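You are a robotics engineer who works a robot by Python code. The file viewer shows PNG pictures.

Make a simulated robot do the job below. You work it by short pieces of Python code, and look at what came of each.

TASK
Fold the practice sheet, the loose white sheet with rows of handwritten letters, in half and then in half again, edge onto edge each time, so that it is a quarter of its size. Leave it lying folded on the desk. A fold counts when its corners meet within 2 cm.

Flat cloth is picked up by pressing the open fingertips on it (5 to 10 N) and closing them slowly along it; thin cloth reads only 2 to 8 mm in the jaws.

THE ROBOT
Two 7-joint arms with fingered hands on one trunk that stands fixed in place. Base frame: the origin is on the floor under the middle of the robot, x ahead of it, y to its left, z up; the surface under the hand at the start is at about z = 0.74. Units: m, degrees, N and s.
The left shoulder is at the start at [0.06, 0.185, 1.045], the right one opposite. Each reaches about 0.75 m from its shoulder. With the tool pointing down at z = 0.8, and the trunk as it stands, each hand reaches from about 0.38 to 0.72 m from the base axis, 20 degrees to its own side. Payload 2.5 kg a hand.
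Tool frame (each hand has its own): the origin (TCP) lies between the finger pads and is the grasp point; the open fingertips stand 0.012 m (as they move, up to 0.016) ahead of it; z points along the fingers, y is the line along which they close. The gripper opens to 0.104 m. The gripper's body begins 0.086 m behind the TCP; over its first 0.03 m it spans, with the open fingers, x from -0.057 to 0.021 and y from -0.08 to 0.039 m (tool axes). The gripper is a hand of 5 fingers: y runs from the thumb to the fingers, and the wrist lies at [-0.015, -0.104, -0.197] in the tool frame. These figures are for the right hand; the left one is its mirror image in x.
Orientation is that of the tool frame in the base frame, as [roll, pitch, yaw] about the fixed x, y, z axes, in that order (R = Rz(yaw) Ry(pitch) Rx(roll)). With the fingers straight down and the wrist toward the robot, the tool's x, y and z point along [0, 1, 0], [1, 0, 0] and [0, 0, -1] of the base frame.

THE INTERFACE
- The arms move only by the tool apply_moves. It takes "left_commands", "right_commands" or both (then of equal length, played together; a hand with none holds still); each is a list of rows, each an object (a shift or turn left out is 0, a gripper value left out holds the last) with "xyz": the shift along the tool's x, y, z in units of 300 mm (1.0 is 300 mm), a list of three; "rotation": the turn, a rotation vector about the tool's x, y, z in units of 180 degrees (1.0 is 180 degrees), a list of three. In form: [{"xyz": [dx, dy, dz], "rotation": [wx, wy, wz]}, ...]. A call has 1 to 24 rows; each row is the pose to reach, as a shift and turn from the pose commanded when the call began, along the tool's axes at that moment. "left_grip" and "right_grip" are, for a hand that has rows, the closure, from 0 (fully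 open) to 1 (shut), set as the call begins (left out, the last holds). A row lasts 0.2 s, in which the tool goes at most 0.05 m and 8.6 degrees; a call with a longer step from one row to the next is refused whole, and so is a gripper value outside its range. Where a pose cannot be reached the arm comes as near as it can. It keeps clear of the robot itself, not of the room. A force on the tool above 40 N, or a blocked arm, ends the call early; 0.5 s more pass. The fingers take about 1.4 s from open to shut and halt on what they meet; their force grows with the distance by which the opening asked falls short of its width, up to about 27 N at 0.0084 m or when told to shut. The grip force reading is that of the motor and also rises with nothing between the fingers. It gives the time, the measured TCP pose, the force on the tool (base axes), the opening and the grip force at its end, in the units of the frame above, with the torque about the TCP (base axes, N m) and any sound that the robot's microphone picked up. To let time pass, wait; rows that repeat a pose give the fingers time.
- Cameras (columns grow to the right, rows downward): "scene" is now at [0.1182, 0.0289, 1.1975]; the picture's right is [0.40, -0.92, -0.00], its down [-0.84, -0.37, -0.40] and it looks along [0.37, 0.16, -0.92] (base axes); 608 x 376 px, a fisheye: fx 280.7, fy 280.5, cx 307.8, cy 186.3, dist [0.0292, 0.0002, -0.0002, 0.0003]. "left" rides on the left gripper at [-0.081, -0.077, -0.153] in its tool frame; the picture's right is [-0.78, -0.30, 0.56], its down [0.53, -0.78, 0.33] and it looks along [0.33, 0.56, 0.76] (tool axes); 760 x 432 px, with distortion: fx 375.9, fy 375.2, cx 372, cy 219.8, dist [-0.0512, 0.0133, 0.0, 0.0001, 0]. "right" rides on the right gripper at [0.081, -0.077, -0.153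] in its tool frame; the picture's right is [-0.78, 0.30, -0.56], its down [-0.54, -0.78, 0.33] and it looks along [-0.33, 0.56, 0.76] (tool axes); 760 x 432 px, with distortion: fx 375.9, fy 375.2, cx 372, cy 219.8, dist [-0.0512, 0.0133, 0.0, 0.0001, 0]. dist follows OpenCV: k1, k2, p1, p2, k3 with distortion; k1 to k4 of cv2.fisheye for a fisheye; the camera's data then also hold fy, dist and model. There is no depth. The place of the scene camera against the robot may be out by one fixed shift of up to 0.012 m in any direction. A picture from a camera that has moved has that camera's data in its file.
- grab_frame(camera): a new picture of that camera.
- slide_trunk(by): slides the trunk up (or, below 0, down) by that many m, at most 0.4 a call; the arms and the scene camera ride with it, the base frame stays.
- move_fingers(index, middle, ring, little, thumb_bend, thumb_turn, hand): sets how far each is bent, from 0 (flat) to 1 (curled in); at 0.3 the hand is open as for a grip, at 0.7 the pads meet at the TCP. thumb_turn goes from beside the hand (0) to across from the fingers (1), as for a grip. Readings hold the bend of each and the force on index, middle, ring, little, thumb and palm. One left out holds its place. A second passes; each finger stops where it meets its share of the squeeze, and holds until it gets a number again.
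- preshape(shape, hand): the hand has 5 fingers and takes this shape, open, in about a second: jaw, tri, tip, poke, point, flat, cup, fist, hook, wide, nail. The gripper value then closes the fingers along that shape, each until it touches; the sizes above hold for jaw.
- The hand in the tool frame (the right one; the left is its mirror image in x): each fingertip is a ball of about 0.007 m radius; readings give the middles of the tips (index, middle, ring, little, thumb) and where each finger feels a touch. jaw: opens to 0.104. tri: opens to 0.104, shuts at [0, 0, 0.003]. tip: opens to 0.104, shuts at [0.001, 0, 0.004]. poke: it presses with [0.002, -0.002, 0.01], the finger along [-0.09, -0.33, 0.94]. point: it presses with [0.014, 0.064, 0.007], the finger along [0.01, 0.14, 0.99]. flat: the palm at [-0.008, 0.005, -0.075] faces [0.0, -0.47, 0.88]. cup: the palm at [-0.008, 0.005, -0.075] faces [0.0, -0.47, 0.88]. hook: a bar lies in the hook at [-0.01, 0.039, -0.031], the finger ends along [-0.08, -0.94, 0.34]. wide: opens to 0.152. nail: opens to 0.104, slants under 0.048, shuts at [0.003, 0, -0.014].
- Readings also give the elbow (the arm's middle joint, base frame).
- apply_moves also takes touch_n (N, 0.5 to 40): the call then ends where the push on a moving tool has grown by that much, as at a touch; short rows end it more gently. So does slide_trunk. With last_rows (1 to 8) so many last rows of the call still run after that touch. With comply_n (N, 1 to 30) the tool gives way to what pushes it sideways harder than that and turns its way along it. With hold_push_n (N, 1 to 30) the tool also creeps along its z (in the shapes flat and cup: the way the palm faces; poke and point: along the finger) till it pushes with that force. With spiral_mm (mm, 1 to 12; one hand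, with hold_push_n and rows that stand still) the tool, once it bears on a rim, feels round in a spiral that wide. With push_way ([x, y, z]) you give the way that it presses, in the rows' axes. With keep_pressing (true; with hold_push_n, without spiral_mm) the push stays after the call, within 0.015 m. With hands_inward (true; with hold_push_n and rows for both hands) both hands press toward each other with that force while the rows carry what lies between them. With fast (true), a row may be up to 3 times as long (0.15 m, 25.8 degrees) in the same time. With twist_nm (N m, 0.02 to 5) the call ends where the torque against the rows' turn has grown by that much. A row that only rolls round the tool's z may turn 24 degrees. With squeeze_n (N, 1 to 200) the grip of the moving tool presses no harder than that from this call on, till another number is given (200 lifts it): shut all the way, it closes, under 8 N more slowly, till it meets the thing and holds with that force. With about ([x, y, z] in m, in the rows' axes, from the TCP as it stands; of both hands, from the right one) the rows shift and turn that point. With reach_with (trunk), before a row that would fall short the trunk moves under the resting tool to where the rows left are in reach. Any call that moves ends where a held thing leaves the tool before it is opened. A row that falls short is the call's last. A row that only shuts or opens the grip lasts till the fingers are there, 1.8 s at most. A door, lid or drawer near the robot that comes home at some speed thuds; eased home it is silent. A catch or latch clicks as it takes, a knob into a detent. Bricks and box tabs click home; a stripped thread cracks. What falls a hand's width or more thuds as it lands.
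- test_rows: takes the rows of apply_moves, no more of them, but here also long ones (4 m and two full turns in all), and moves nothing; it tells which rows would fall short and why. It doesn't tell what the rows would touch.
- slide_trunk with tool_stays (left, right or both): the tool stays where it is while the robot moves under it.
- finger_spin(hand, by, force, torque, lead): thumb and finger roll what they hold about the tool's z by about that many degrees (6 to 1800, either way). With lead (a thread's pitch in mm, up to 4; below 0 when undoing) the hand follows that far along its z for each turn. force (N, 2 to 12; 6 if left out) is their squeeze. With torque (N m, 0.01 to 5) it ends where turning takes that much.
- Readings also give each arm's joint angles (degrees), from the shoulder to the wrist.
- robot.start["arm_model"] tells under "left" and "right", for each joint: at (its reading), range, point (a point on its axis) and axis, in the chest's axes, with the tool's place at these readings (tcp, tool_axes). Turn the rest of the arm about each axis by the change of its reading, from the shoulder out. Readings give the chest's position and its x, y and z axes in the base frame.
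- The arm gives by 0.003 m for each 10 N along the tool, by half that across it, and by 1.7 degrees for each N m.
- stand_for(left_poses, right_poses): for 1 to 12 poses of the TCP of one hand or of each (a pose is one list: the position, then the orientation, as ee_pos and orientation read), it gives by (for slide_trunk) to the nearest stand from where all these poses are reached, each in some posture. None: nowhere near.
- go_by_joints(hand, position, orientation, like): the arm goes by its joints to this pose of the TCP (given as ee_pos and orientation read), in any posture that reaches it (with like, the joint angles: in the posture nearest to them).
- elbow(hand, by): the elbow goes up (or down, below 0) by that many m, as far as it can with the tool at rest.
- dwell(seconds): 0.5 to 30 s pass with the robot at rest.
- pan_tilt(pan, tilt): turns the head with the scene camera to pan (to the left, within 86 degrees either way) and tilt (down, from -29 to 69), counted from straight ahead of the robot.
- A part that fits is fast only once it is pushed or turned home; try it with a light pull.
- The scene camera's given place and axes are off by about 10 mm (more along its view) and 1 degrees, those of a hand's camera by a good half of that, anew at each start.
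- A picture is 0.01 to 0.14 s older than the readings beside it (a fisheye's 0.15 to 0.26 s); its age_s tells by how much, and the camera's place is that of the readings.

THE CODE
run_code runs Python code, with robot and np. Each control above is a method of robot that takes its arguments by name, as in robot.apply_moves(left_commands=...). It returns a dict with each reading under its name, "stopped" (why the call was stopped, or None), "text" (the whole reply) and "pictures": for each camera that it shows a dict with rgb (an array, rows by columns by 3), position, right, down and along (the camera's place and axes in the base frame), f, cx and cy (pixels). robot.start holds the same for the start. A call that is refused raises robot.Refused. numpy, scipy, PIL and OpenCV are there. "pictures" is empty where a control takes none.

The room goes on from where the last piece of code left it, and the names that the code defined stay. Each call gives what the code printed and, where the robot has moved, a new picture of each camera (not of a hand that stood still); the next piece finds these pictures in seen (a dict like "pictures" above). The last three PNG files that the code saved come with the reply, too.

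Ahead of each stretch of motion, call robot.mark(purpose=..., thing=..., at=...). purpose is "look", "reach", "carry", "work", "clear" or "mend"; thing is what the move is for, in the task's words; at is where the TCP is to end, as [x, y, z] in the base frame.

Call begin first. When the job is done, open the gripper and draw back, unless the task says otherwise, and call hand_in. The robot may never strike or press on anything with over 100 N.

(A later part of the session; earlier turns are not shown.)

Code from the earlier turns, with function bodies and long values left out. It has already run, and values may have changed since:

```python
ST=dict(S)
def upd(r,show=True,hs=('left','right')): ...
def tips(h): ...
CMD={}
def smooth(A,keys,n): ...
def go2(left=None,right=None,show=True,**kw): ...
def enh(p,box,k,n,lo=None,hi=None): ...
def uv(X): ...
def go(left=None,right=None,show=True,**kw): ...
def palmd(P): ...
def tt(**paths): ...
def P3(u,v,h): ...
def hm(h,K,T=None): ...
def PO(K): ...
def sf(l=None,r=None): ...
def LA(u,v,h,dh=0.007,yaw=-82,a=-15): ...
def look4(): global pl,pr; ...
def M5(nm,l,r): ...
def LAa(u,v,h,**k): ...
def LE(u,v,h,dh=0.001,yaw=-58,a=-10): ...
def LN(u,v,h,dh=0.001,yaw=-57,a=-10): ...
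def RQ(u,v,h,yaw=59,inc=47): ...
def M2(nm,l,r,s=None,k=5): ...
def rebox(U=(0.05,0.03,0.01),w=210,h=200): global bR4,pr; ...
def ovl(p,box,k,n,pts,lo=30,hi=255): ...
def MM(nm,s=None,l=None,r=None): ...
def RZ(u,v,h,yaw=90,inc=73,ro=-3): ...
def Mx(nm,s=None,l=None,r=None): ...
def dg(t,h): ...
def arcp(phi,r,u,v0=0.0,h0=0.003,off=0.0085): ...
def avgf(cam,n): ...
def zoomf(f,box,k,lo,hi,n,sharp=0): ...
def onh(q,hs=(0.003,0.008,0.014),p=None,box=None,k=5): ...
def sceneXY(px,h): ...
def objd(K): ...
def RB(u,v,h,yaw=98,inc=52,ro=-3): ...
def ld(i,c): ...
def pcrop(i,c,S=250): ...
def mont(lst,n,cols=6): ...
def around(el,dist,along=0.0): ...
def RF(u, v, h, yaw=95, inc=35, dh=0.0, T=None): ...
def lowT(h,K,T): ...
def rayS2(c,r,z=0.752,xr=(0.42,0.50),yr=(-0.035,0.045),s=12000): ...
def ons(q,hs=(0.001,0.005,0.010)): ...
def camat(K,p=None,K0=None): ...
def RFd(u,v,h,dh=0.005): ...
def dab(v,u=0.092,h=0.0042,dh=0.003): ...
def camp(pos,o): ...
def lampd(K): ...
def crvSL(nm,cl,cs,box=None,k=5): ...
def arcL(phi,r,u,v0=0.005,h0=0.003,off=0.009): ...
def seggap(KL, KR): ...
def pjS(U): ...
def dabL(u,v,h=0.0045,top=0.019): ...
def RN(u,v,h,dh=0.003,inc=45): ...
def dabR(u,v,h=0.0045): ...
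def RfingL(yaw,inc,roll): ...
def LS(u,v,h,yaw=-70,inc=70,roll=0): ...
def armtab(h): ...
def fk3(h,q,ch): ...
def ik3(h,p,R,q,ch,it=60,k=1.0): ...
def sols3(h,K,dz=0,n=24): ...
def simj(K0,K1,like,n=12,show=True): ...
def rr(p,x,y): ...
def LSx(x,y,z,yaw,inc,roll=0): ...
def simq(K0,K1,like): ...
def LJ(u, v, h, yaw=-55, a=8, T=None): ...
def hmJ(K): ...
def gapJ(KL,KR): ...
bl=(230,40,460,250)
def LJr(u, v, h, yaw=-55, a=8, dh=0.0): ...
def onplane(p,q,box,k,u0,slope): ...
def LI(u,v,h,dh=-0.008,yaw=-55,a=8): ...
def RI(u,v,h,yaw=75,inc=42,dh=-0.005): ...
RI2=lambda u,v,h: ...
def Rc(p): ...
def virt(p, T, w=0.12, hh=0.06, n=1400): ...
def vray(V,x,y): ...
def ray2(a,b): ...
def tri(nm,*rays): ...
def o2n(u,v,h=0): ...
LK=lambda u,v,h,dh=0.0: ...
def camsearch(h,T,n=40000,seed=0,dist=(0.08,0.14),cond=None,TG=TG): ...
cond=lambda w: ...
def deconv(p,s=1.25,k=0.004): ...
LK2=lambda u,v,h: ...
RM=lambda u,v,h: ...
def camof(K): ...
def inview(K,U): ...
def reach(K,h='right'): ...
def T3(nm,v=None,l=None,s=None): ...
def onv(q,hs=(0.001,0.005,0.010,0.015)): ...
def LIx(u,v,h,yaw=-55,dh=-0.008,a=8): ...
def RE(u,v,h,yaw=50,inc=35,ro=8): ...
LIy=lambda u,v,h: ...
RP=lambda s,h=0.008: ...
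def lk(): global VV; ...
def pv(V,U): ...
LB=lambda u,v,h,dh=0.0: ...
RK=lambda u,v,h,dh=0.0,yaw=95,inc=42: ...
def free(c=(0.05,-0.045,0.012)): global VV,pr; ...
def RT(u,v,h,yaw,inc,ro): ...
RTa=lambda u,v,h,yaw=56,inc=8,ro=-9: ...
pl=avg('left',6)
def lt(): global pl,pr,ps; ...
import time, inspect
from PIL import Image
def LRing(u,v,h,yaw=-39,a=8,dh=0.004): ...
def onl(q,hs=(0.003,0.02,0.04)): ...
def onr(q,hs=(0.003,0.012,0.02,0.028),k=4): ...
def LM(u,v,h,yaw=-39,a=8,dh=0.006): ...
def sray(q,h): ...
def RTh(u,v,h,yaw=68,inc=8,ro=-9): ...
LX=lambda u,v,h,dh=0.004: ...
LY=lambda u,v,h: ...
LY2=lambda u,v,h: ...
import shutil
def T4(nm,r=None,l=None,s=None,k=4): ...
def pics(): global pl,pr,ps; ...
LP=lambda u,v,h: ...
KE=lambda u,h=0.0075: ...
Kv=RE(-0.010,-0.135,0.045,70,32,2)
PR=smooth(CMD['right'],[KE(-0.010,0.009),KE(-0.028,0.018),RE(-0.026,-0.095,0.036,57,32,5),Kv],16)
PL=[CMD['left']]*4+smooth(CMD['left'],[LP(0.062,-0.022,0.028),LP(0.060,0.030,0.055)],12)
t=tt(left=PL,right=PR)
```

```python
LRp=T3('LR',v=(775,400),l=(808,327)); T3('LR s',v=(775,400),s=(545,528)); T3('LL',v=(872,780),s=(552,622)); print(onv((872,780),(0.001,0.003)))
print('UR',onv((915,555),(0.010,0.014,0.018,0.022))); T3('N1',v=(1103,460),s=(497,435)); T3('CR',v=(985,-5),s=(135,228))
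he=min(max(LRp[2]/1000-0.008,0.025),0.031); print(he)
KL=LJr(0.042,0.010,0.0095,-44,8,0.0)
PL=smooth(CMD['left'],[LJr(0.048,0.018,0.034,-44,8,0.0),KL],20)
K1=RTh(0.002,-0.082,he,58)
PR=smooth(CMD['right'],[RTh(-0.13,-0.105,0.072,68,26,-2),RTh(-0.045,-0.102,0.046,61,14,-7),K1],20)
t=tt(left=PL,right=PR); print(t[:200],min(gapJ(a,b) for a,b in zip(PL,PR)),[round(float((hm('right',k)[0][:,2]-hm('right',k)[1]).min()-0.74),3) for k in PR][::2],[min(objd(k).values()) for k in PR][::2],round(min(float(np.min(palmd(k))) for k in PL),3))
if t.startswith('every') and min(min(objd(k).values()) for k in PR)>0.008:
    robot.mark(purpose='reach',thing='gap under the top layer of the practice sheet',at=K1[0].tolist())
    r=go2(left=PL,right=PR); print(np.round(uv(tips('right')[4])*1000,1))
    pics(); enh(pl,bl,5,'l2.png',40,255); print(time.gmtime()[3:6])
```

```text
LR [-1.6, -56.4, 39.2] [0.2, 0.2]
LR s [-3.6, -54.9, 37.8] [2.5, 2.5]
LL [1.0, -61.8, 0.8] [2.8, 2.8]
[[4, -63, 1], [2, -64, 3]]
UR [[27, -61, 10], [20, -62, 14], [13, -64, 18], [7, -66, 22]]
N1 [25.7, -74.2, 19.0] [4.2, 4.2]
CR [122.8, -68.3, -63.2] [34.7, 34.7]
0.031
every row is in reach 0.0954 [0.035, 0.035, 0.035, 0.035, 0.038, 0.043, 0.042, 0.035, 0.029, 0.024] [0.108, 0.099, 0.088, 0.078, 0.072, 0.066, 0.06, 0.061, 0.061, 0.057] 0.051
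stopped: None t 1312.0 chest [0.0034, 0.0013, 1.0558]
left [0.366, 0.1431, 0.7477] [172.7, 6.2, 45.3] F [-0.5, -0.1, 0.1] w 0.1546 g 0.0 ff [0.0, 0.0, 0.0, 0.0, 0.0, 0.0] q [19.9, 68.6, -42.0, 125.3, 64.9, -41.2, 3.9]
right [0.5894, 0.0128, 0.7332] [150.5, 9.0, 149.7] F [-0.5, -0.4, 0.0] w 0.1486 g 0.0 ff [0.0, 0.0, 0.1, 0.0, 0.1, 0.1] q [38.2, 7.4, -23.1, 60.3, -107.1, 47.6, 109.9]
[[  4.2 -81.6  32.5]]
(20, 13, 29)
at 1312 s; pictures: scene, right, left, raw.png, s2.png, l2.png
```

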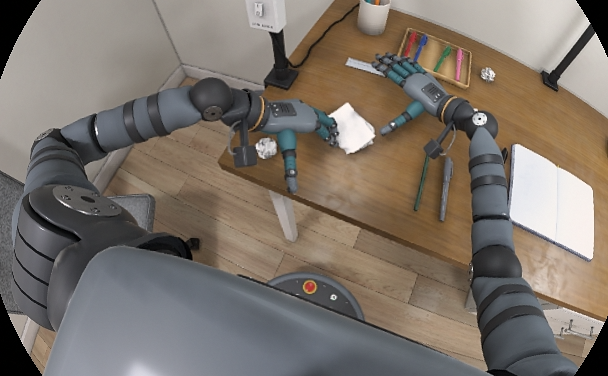

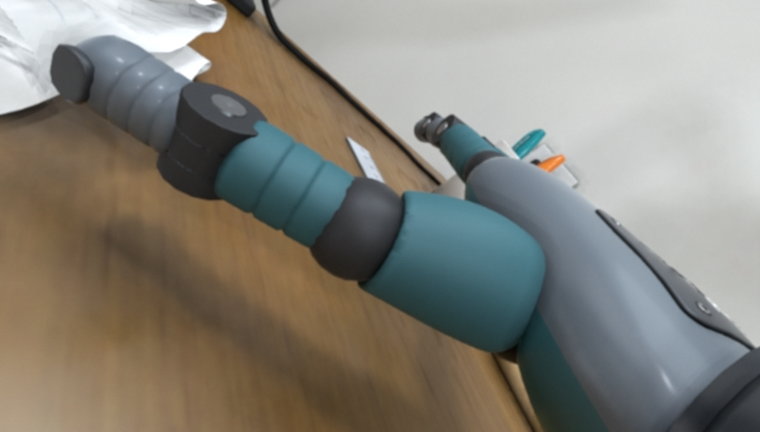

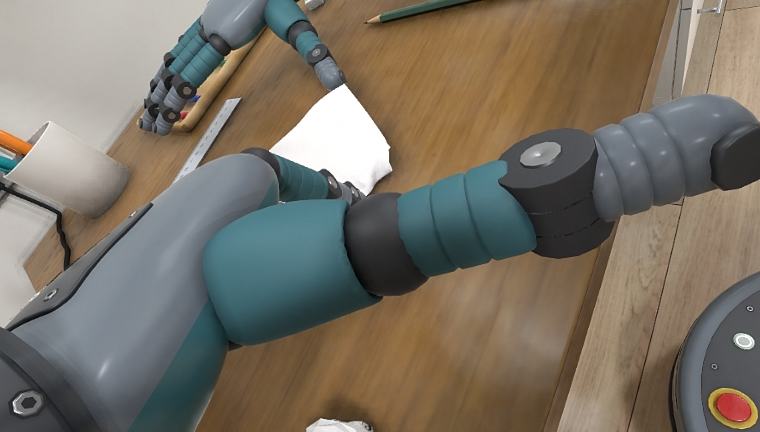

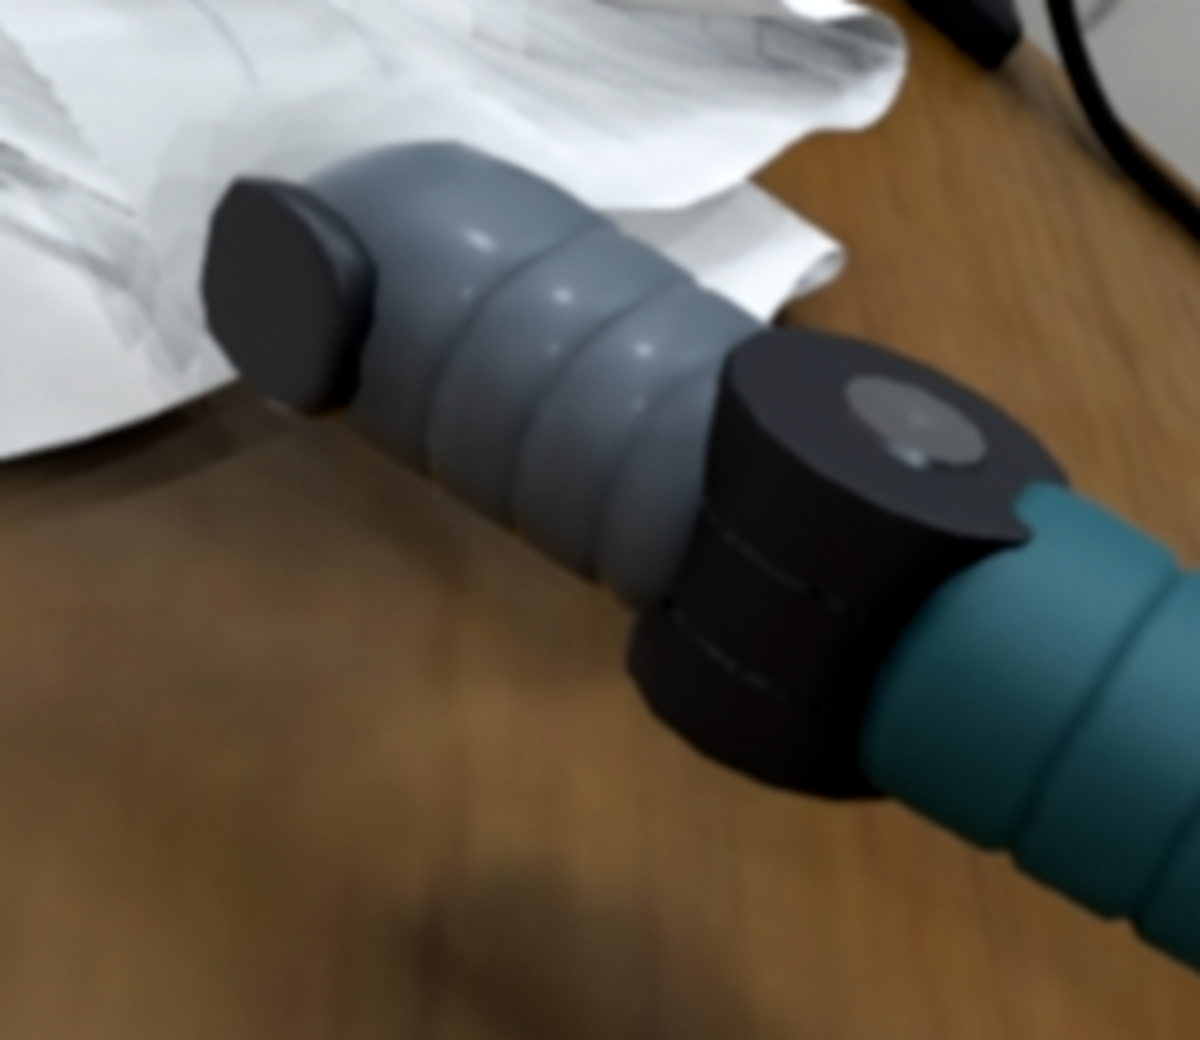

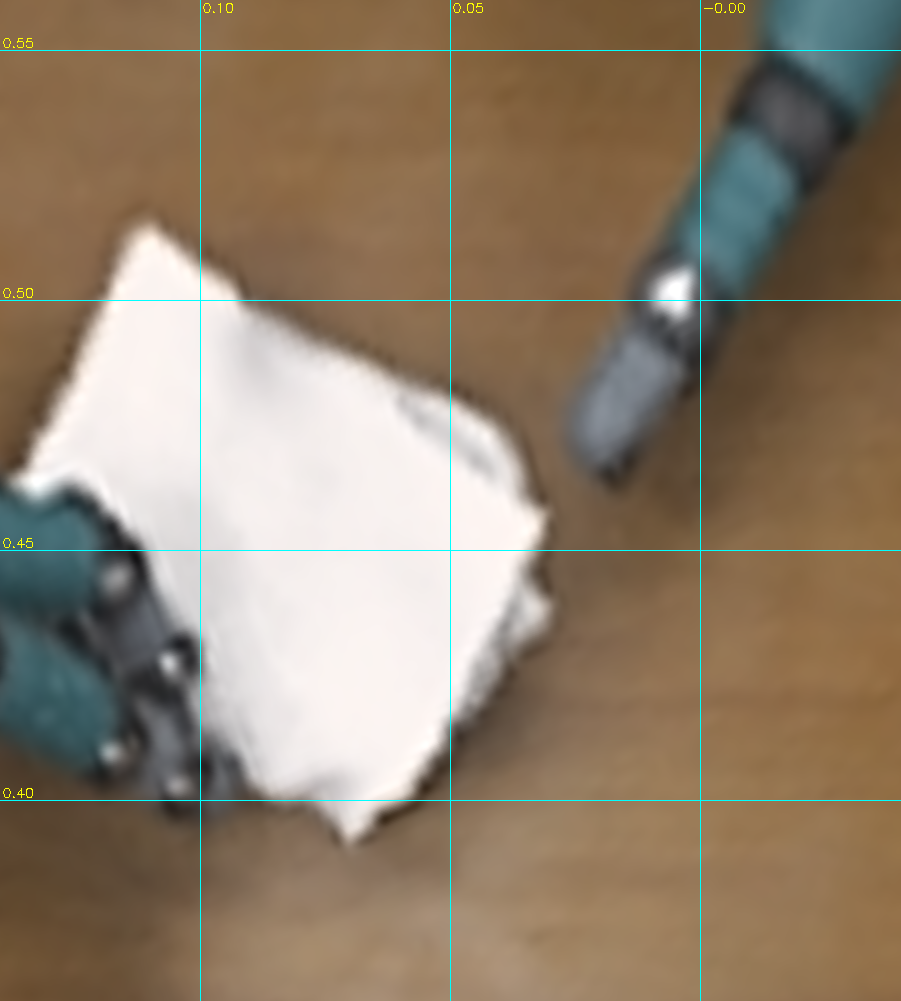

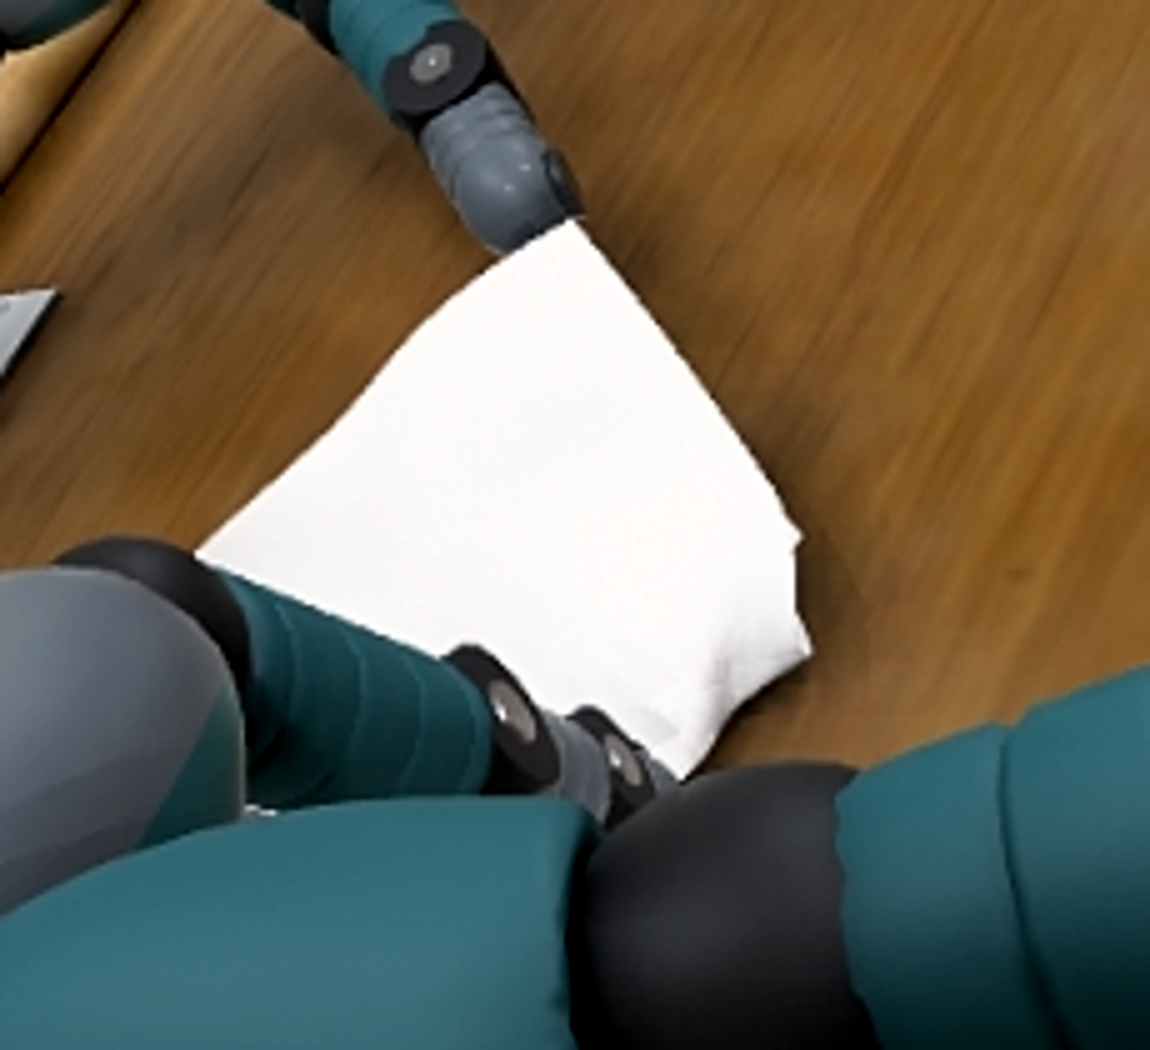

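```python
K2=RTh(0.026,-0.045,0.017,58)
robot.mark(purpose='work',thing='practice sheet (thumb under the top layer as a fulcrum)',at=K2[0].tolist())
r=go(right=smooth(CMD['right'],[RTh(0.008,-0.064,0.031,58),RTh(0.018,-0.050,0.030,58),RTh(0.025,-0.046,0.025,58),K2],12),touch_n=2)
print(np.round(uv(tips('right')[4])*1000,1))
pics(); enh(pl,bl,5,'l2.png',40,255)
```

```text
stopped: None t 1315.0 chest [0.0027, 0.0018, 1.0566]
right [0.5767, 0.0558, 0.7172] [150.3, 9.1, 149.8] F [-0.5, 0.3, 0.2] w 0.1487 g 0.1 ff [0.0, 0.0, 0.1, 0.0, 0.0, 0.0] q [37.5, 5.5, -31.0, 59.6, -106.5, 39.7, 112.3]
[[ 27.6 -43.7  16.1]]
at 1315 s; pictures: scene, right, raw.png, s2.png, l2.png
```

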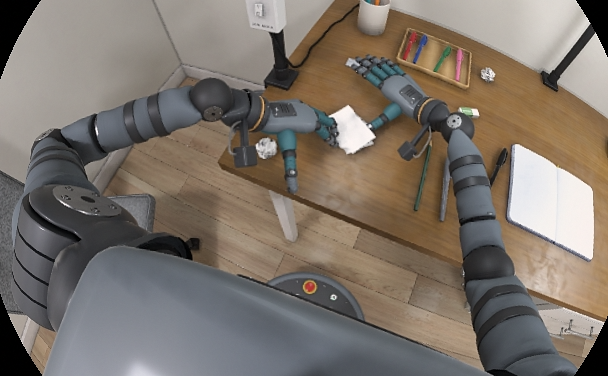

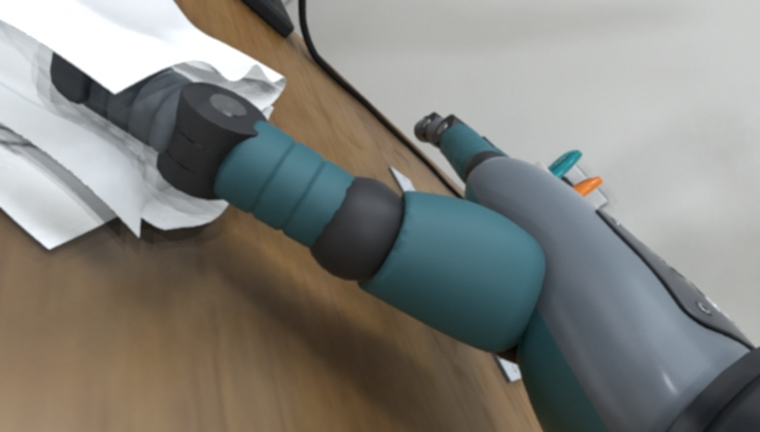

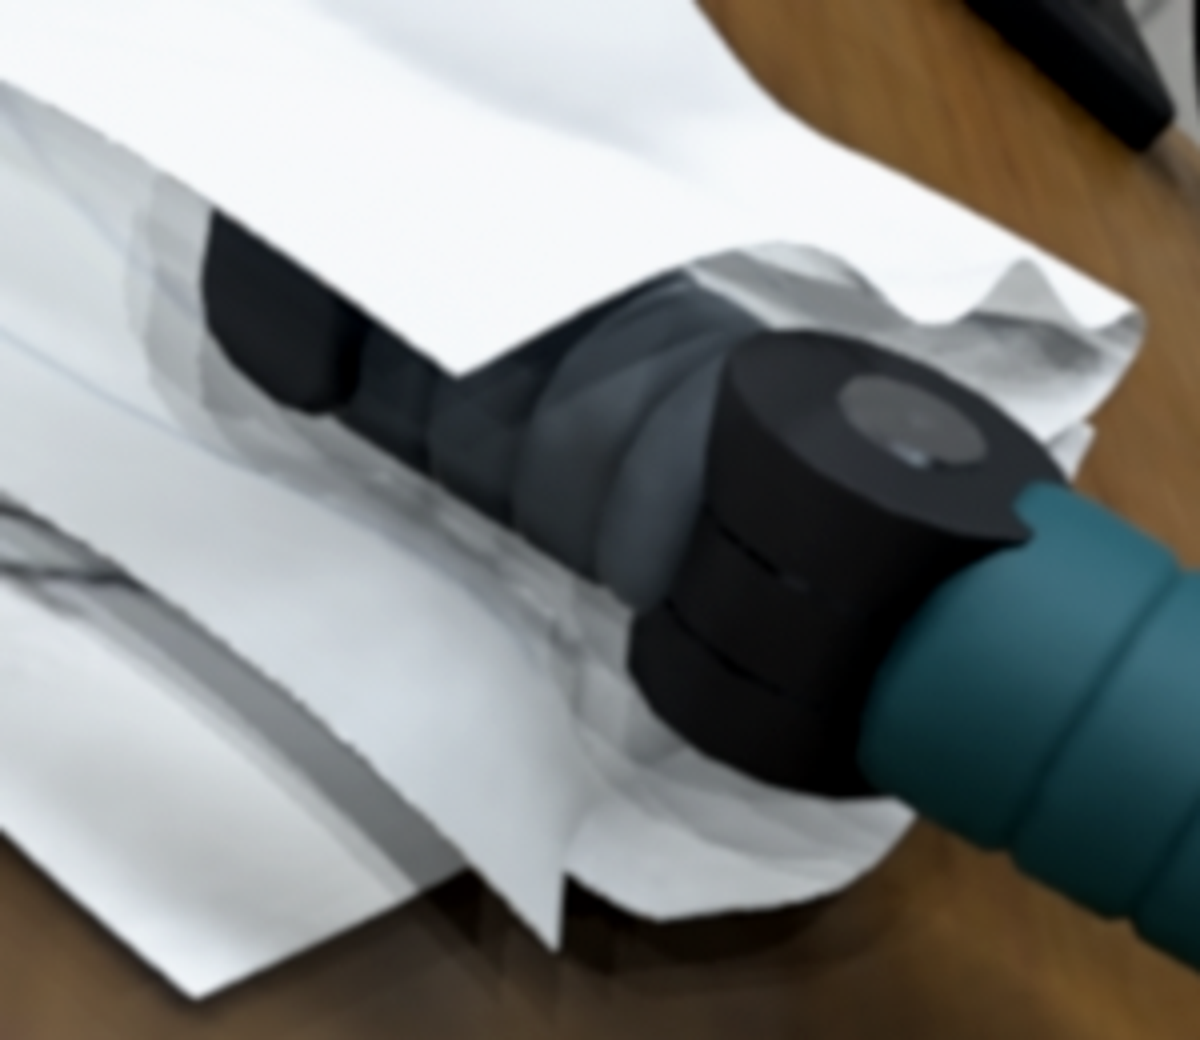

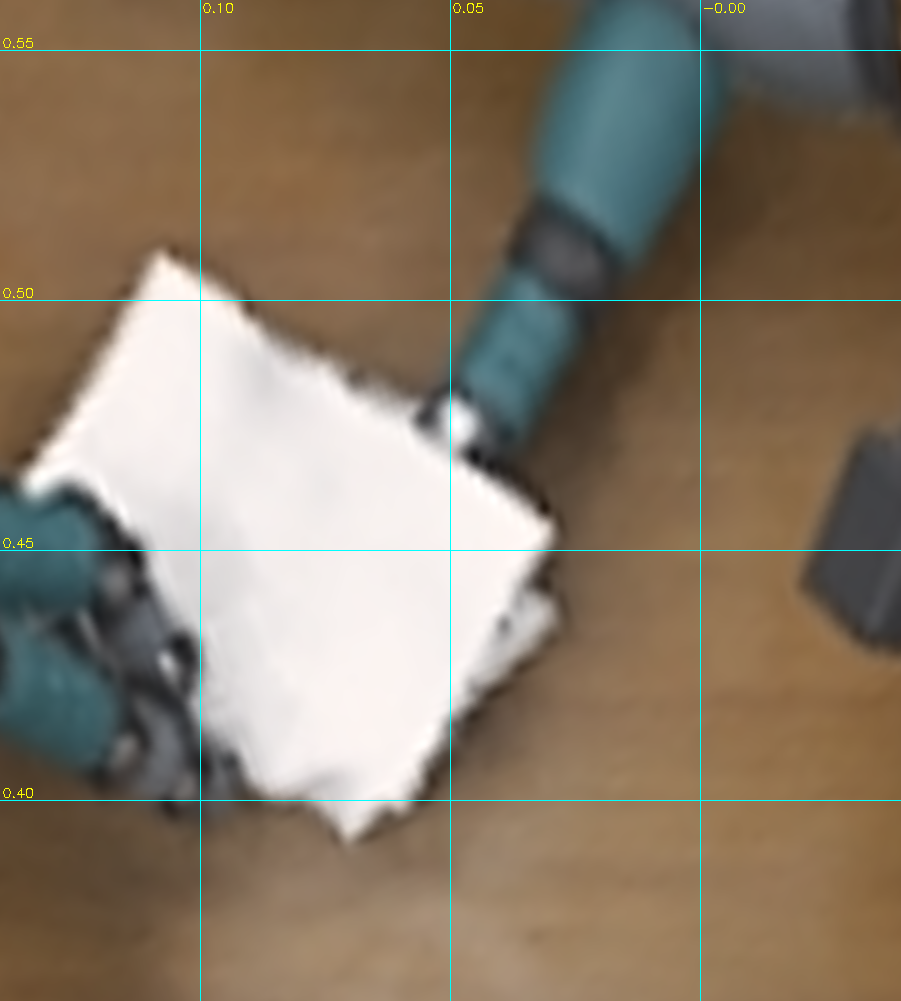

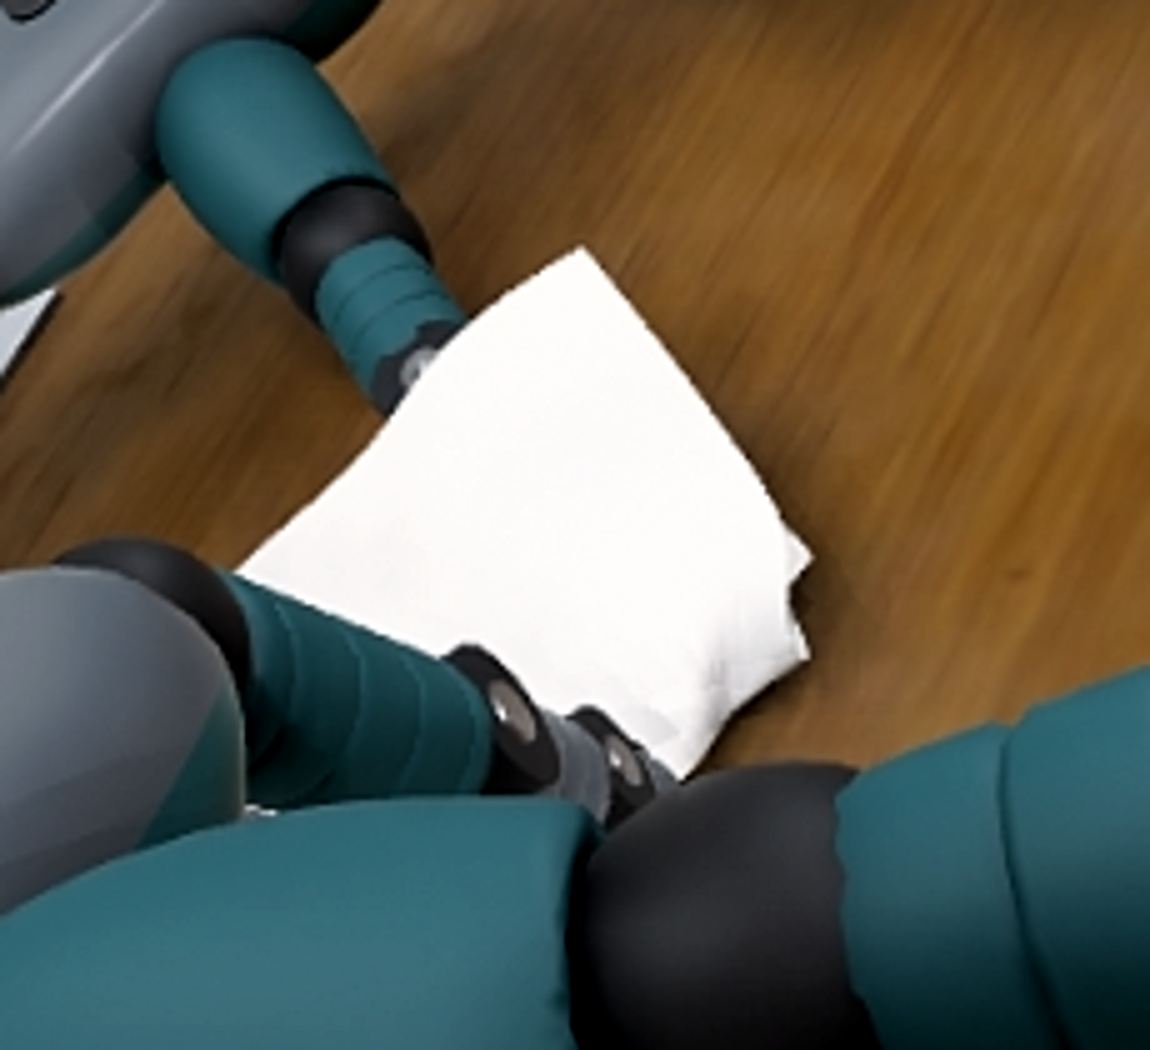

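```python
print(onr((457,378),(0.028,0.033,0.038)),onr((660,920),(0.003,0.006,0.009)),onr((195,1000),(0.001,0.003)),onr((556,952),(0.004,0.008,0.012)))
LX=lambda u,v,h,dh=0.004: LIx(u,v,h,-44,dh)
LY=lambda u,v,h,dh=-0.001: LX(u-0.0005,v+0.002,h-0.002,dh)
robot.mark(purpose='reach',thing='top corner of the practice sheet',at=LY(0.004,-0.046,0.052)[0].tolist())
r=go2(left=smooth(CMD['left'],[LX(0.022,0.016,0.035),LX(0.012,0.004,0.060)],6),show=False)
upd(robot.move_fingers(middle=1.0,ring=1.0,little=0.6,hand='left'),False,hs=['left'])
K2=RTh(0.026,-0.045,0.0195,58)
r=go2(left=smooth(CMD['left'],[LY(0.008,-0.022,0.064),LY(0.004,-0.046,0.054)],10),right=smooth(CMD['right'],[K2],10),show=False)
print(ST['left_bend'],np.round(uv(tips('left'))*1000,1).tolist())
ks=[LY(0.004,-0.051,0.040),LY(0.001,-0.053,0.028),LY(0.002,-0.054,0.018),LY(0.008,-0.054,0.0135)]
robot.mark(purpose='work',thing='top corner of the practice sheet (bend it down)',at=ks[-1][0].tolist())
r=go(left=smooth(CMD['left'],ks,12),touch_n=3)
print(np.round(uv(tips('left'))*1000,1).tolist(),np.round(uv(tips('right')[4])*1000,1))
pics(); print(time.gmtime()[3:6])
```

```text
[[-5, -58, 28], [-12, -62, 33], [-20, -66, 38]] [[13, -71, 3], [10, -71, 6], [6, -72, 9]] [[-6, -64, 1], [-7, -64, 3]] [[6, -70, 4], [2, -71, 8], [-3, -71, 12]]
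[0.31, 0.94, 0.91, 0.59, 0.0, 0.06] [[3.4, -45.2, 52.4], [26.0, 32.5, 90.4], [38.9, 37.8, 86.6], [60.5, -11.7, 57.7], [-84.8, 72.9, 132.5]]
stopped: None t 1323.1 chest [0.003, 0.0014, 1.0566]
left [0.4038, 0.084, 0.7473] [172.6, 4.6, 45.6] F [-0.8, -1.9, 0.4] w 0.1545 g 0.2 ff [0.0, 0.1, 0.0, 0.0, 0.1, 0.0] q [29.8, 51.2, -47.5, 119.9, 52.8, -52.8, 11.1]
[[8.1, -53.6, 12.2], [31.6, 16.8, 62.8], [47.8, 19.6, 65.2], [63.6, -19.7, 17.6], [-79.8, 64.8, 92.3]] [[ 28.8 -43.9  15.6]]
(20, 15, 20)
at 1323 s; pictures: scene, left, raw.png, s2.png
```

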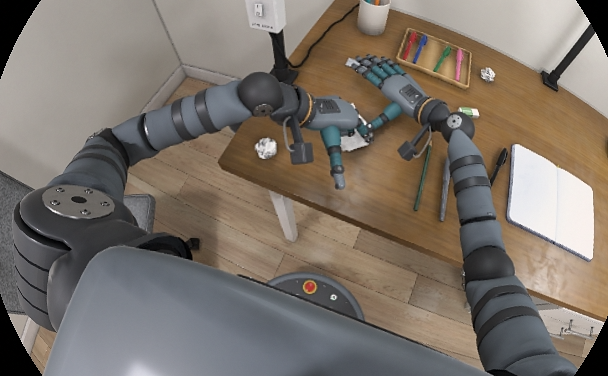

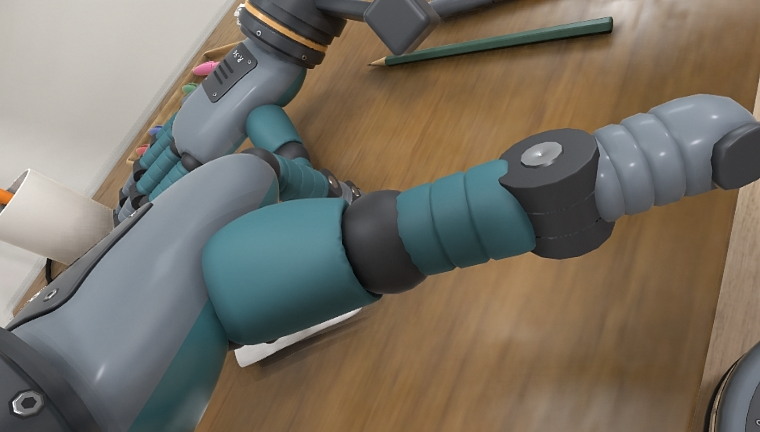

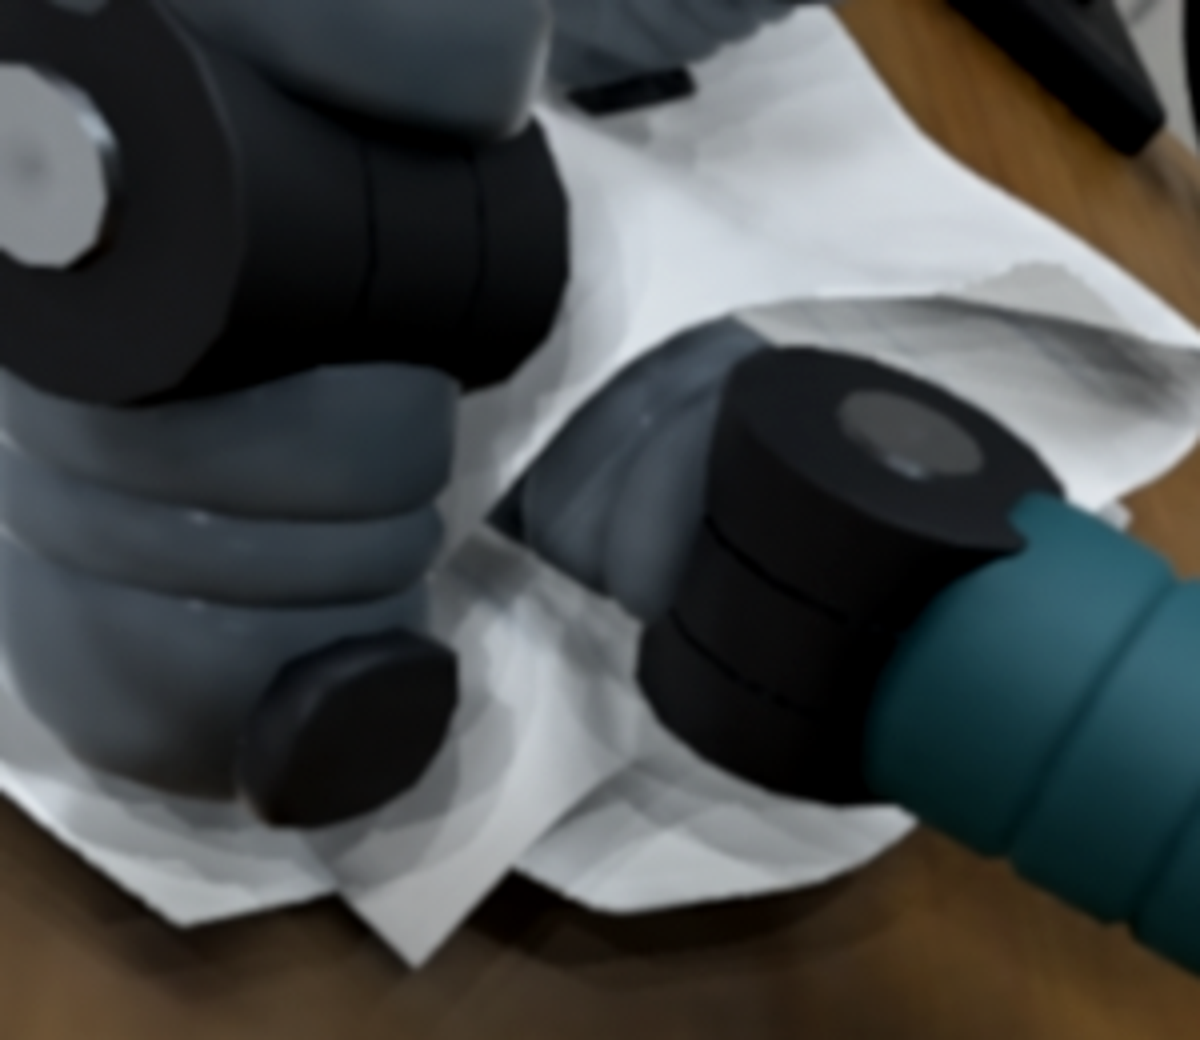

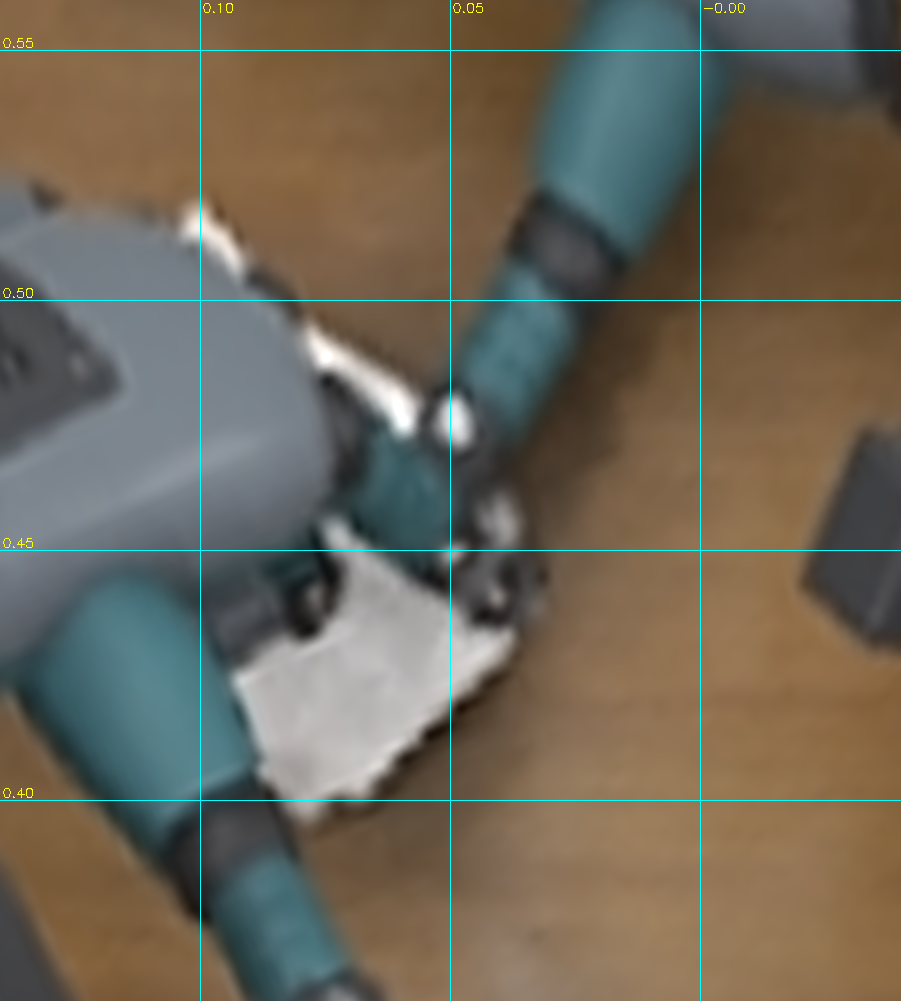

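```python
K2=RTh(0.025,-0.045,0.026,58)
r=go(left=smooth(CMD['left'],[LY(0.013,-0.053,0.0135)],6),right=smooth(CMD['right'],[K2],6),touch_n=3)
print(np.round(uv(tips('left'))*1000,1).tolist(),np.round(uv(tips('right')[4])*1000,1))
pics(); shutil.copy('raw.png','a.png'); a_=Image.open('a.png'); a_.resize((600,520)).save('a.png')
robot.mark(purpose='clear',thing='top corner of the practice sheet',at=LX(0.02,0.02,0.062)[0].tolist())
PL=smooth(CMD['left'],[LY(-0.004,-0.055,0.017),LY(-0.010,-0.050,0.040),LX(0.0,-0.015,0.064),LX(0.035,0.022,0.062)],14)
PR=smooth(CMD['right'],[RTh(0.026,-0.045,0.019,58)],5); PR=PR+[PR[-1]]*9
r=go2(left=PL,right=PR,show=False)
upd(robot.move_fingers(middle=0.3,ring=0.3,little=0.3,hand='left'),False,hs=['left'])
pics(); enh(pl,bl,5,'l2.png',40,255); print(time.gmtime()[3:6])
```

```text
stopped: None t 1324.7 chest [0.0029, 0.0014, 1.0566]
left [0.4056, 0.0876, 0.7489] [172.4, 4.4, 45.5] F [-0.8, -1.9, 2.1] w 0.1544 g 0.0 ff [0.1, 0.0, 0.1, 0.0, 0.0, 0.0] q [30.0, 51.8, -47.2, 119.5, 53.9, -52.3, 10.1]
right [0.5762, 0.0543, 0.7257] [150.2, 9.6, 149.3] F [0.6, 3.0, -1.1] w 0.1456 g 0.0 ff [0.0, 0.0, 0.0, 0.0, 0.0, 0.0] q [37.2, 6.4, -31.5, 62.5, -108.6, 39.6, 115.6]
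[[10.5, -54.2, 14.2], [35.3, 18.0, 64.4], [51.5, 20.8, 66.8], [67.4, -18.7, 19.4], [-76.1, 66.3, 93.3]] [[ 30.6 -44.1  21.4]]
(20, 16, 20)
at 1330 s; pictures: scene, left, raw.png, s2.png, l2.png
```

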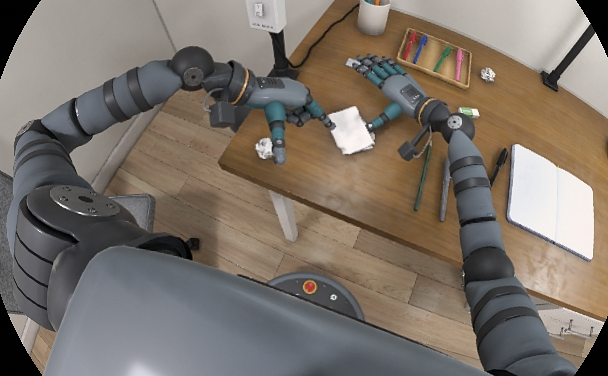

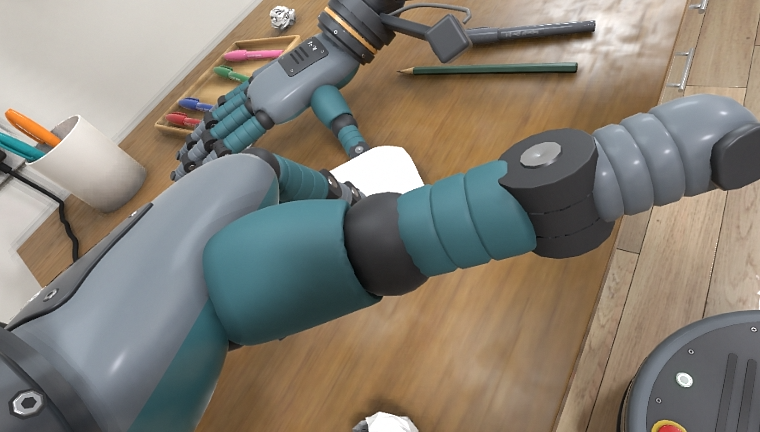

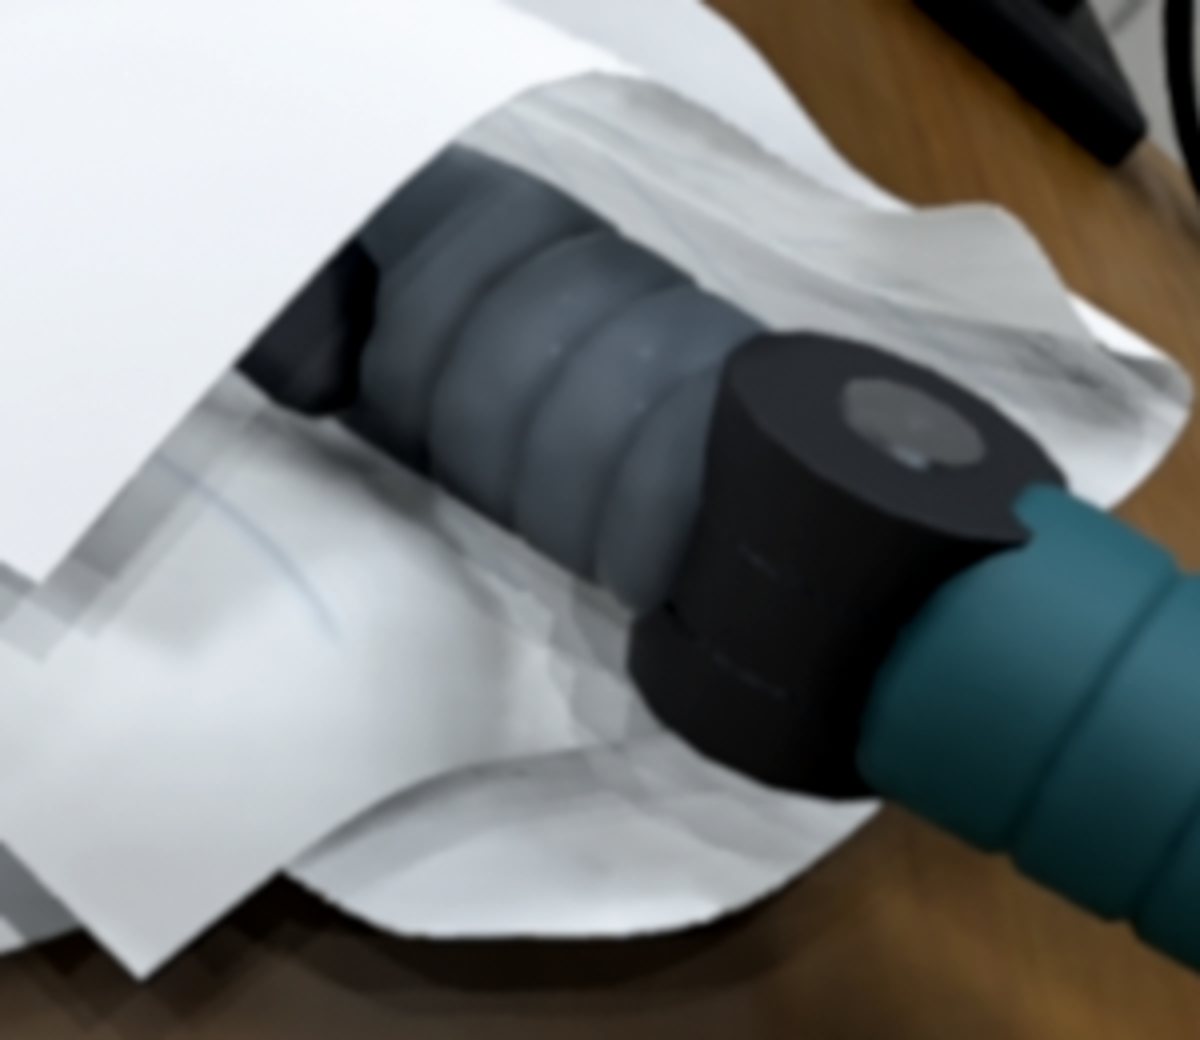

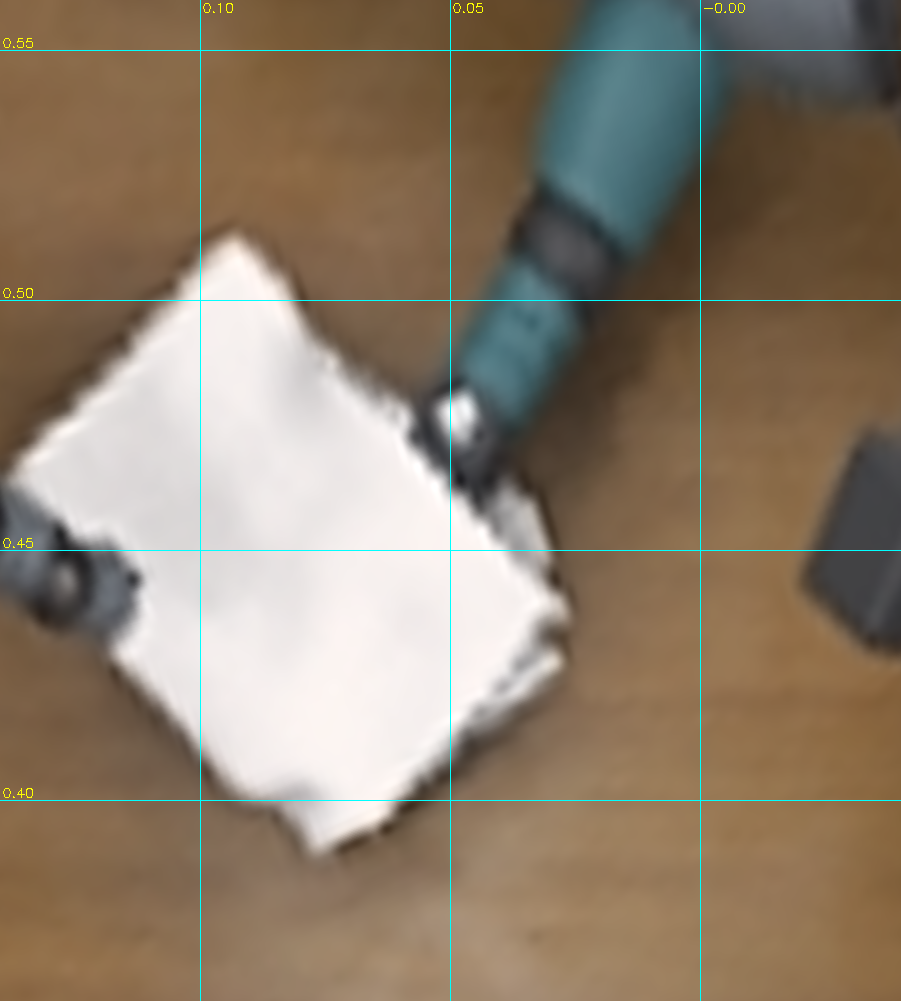

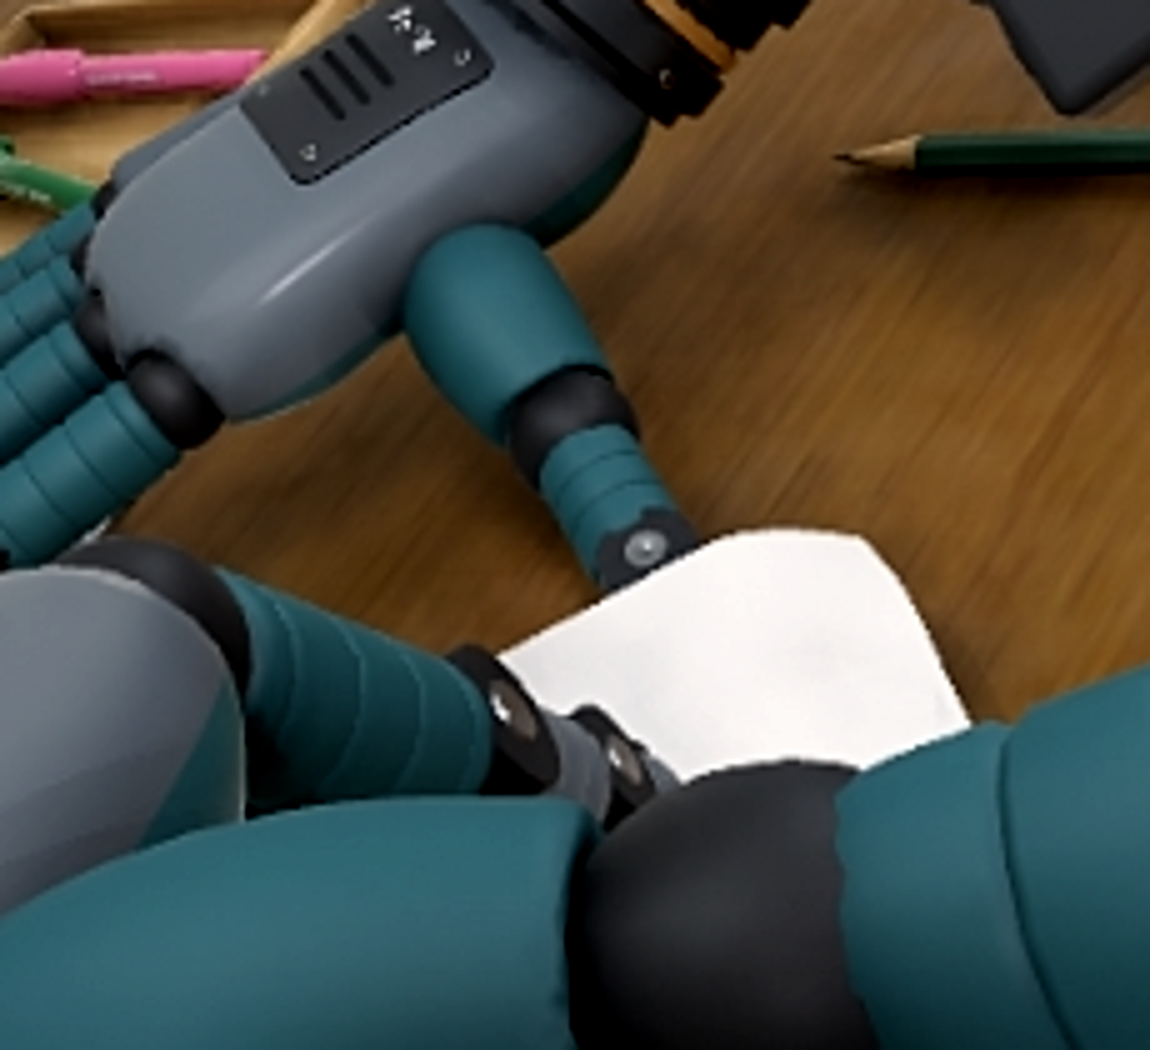

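```python
Kv=RE(-0.010,-0.135,0.045,68,32,2)
PR=smooth(CMD['right'],[RTh(0.029,-0.060,0.022,58),RTh(0.032,-0.085,0.026,58),RTh(0.005,-0.108,0.040,60,12,-8),RTh(-0.11,-0.108,0.068,66,25,-3),Kv],22)
t=tt(right=PR); print(t[:100],min(min(objd(k).values()) for k in PR))
robot.mark(purpose='clear',thing='practice sheet',at=Kv[0].tolist())
if t.startswith('every'):
    r=go2(right=PR)
    free(c=(0.035,-0.045,0.012)); print(ST['left_bend'],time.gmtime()[3:6])
```

```text
every row is in reach 0.037
stopped: None t 1335.3 chest [0.0037, 0.001, 1.0565]
right [0.4351, -0.1183, 0.7546] [173.6, -1.9, 157.0] F [0.9, -0.8, 0.1] w 0.1485 g 0.1 ff [0.0, 0.0, 0.0, 0.1, 0.0, 0.0] q [29.7, 40.4, -29.0, 100.4, -103.2, 71.6, 143.2]
(247, 0, 467, 170)
R [[-0.0125, -0.1335, 0.0446]] L [[0.0339, 0.0179, 0.0642], [0.0518, 0.0161, 0.0599]]
[0.31, 0.3, 0.3, 0.3, 0.0, 0.06] (20, 17, 17)
at 1335 s; pictures: scene, right, v.png, s2.png, l2.png
```

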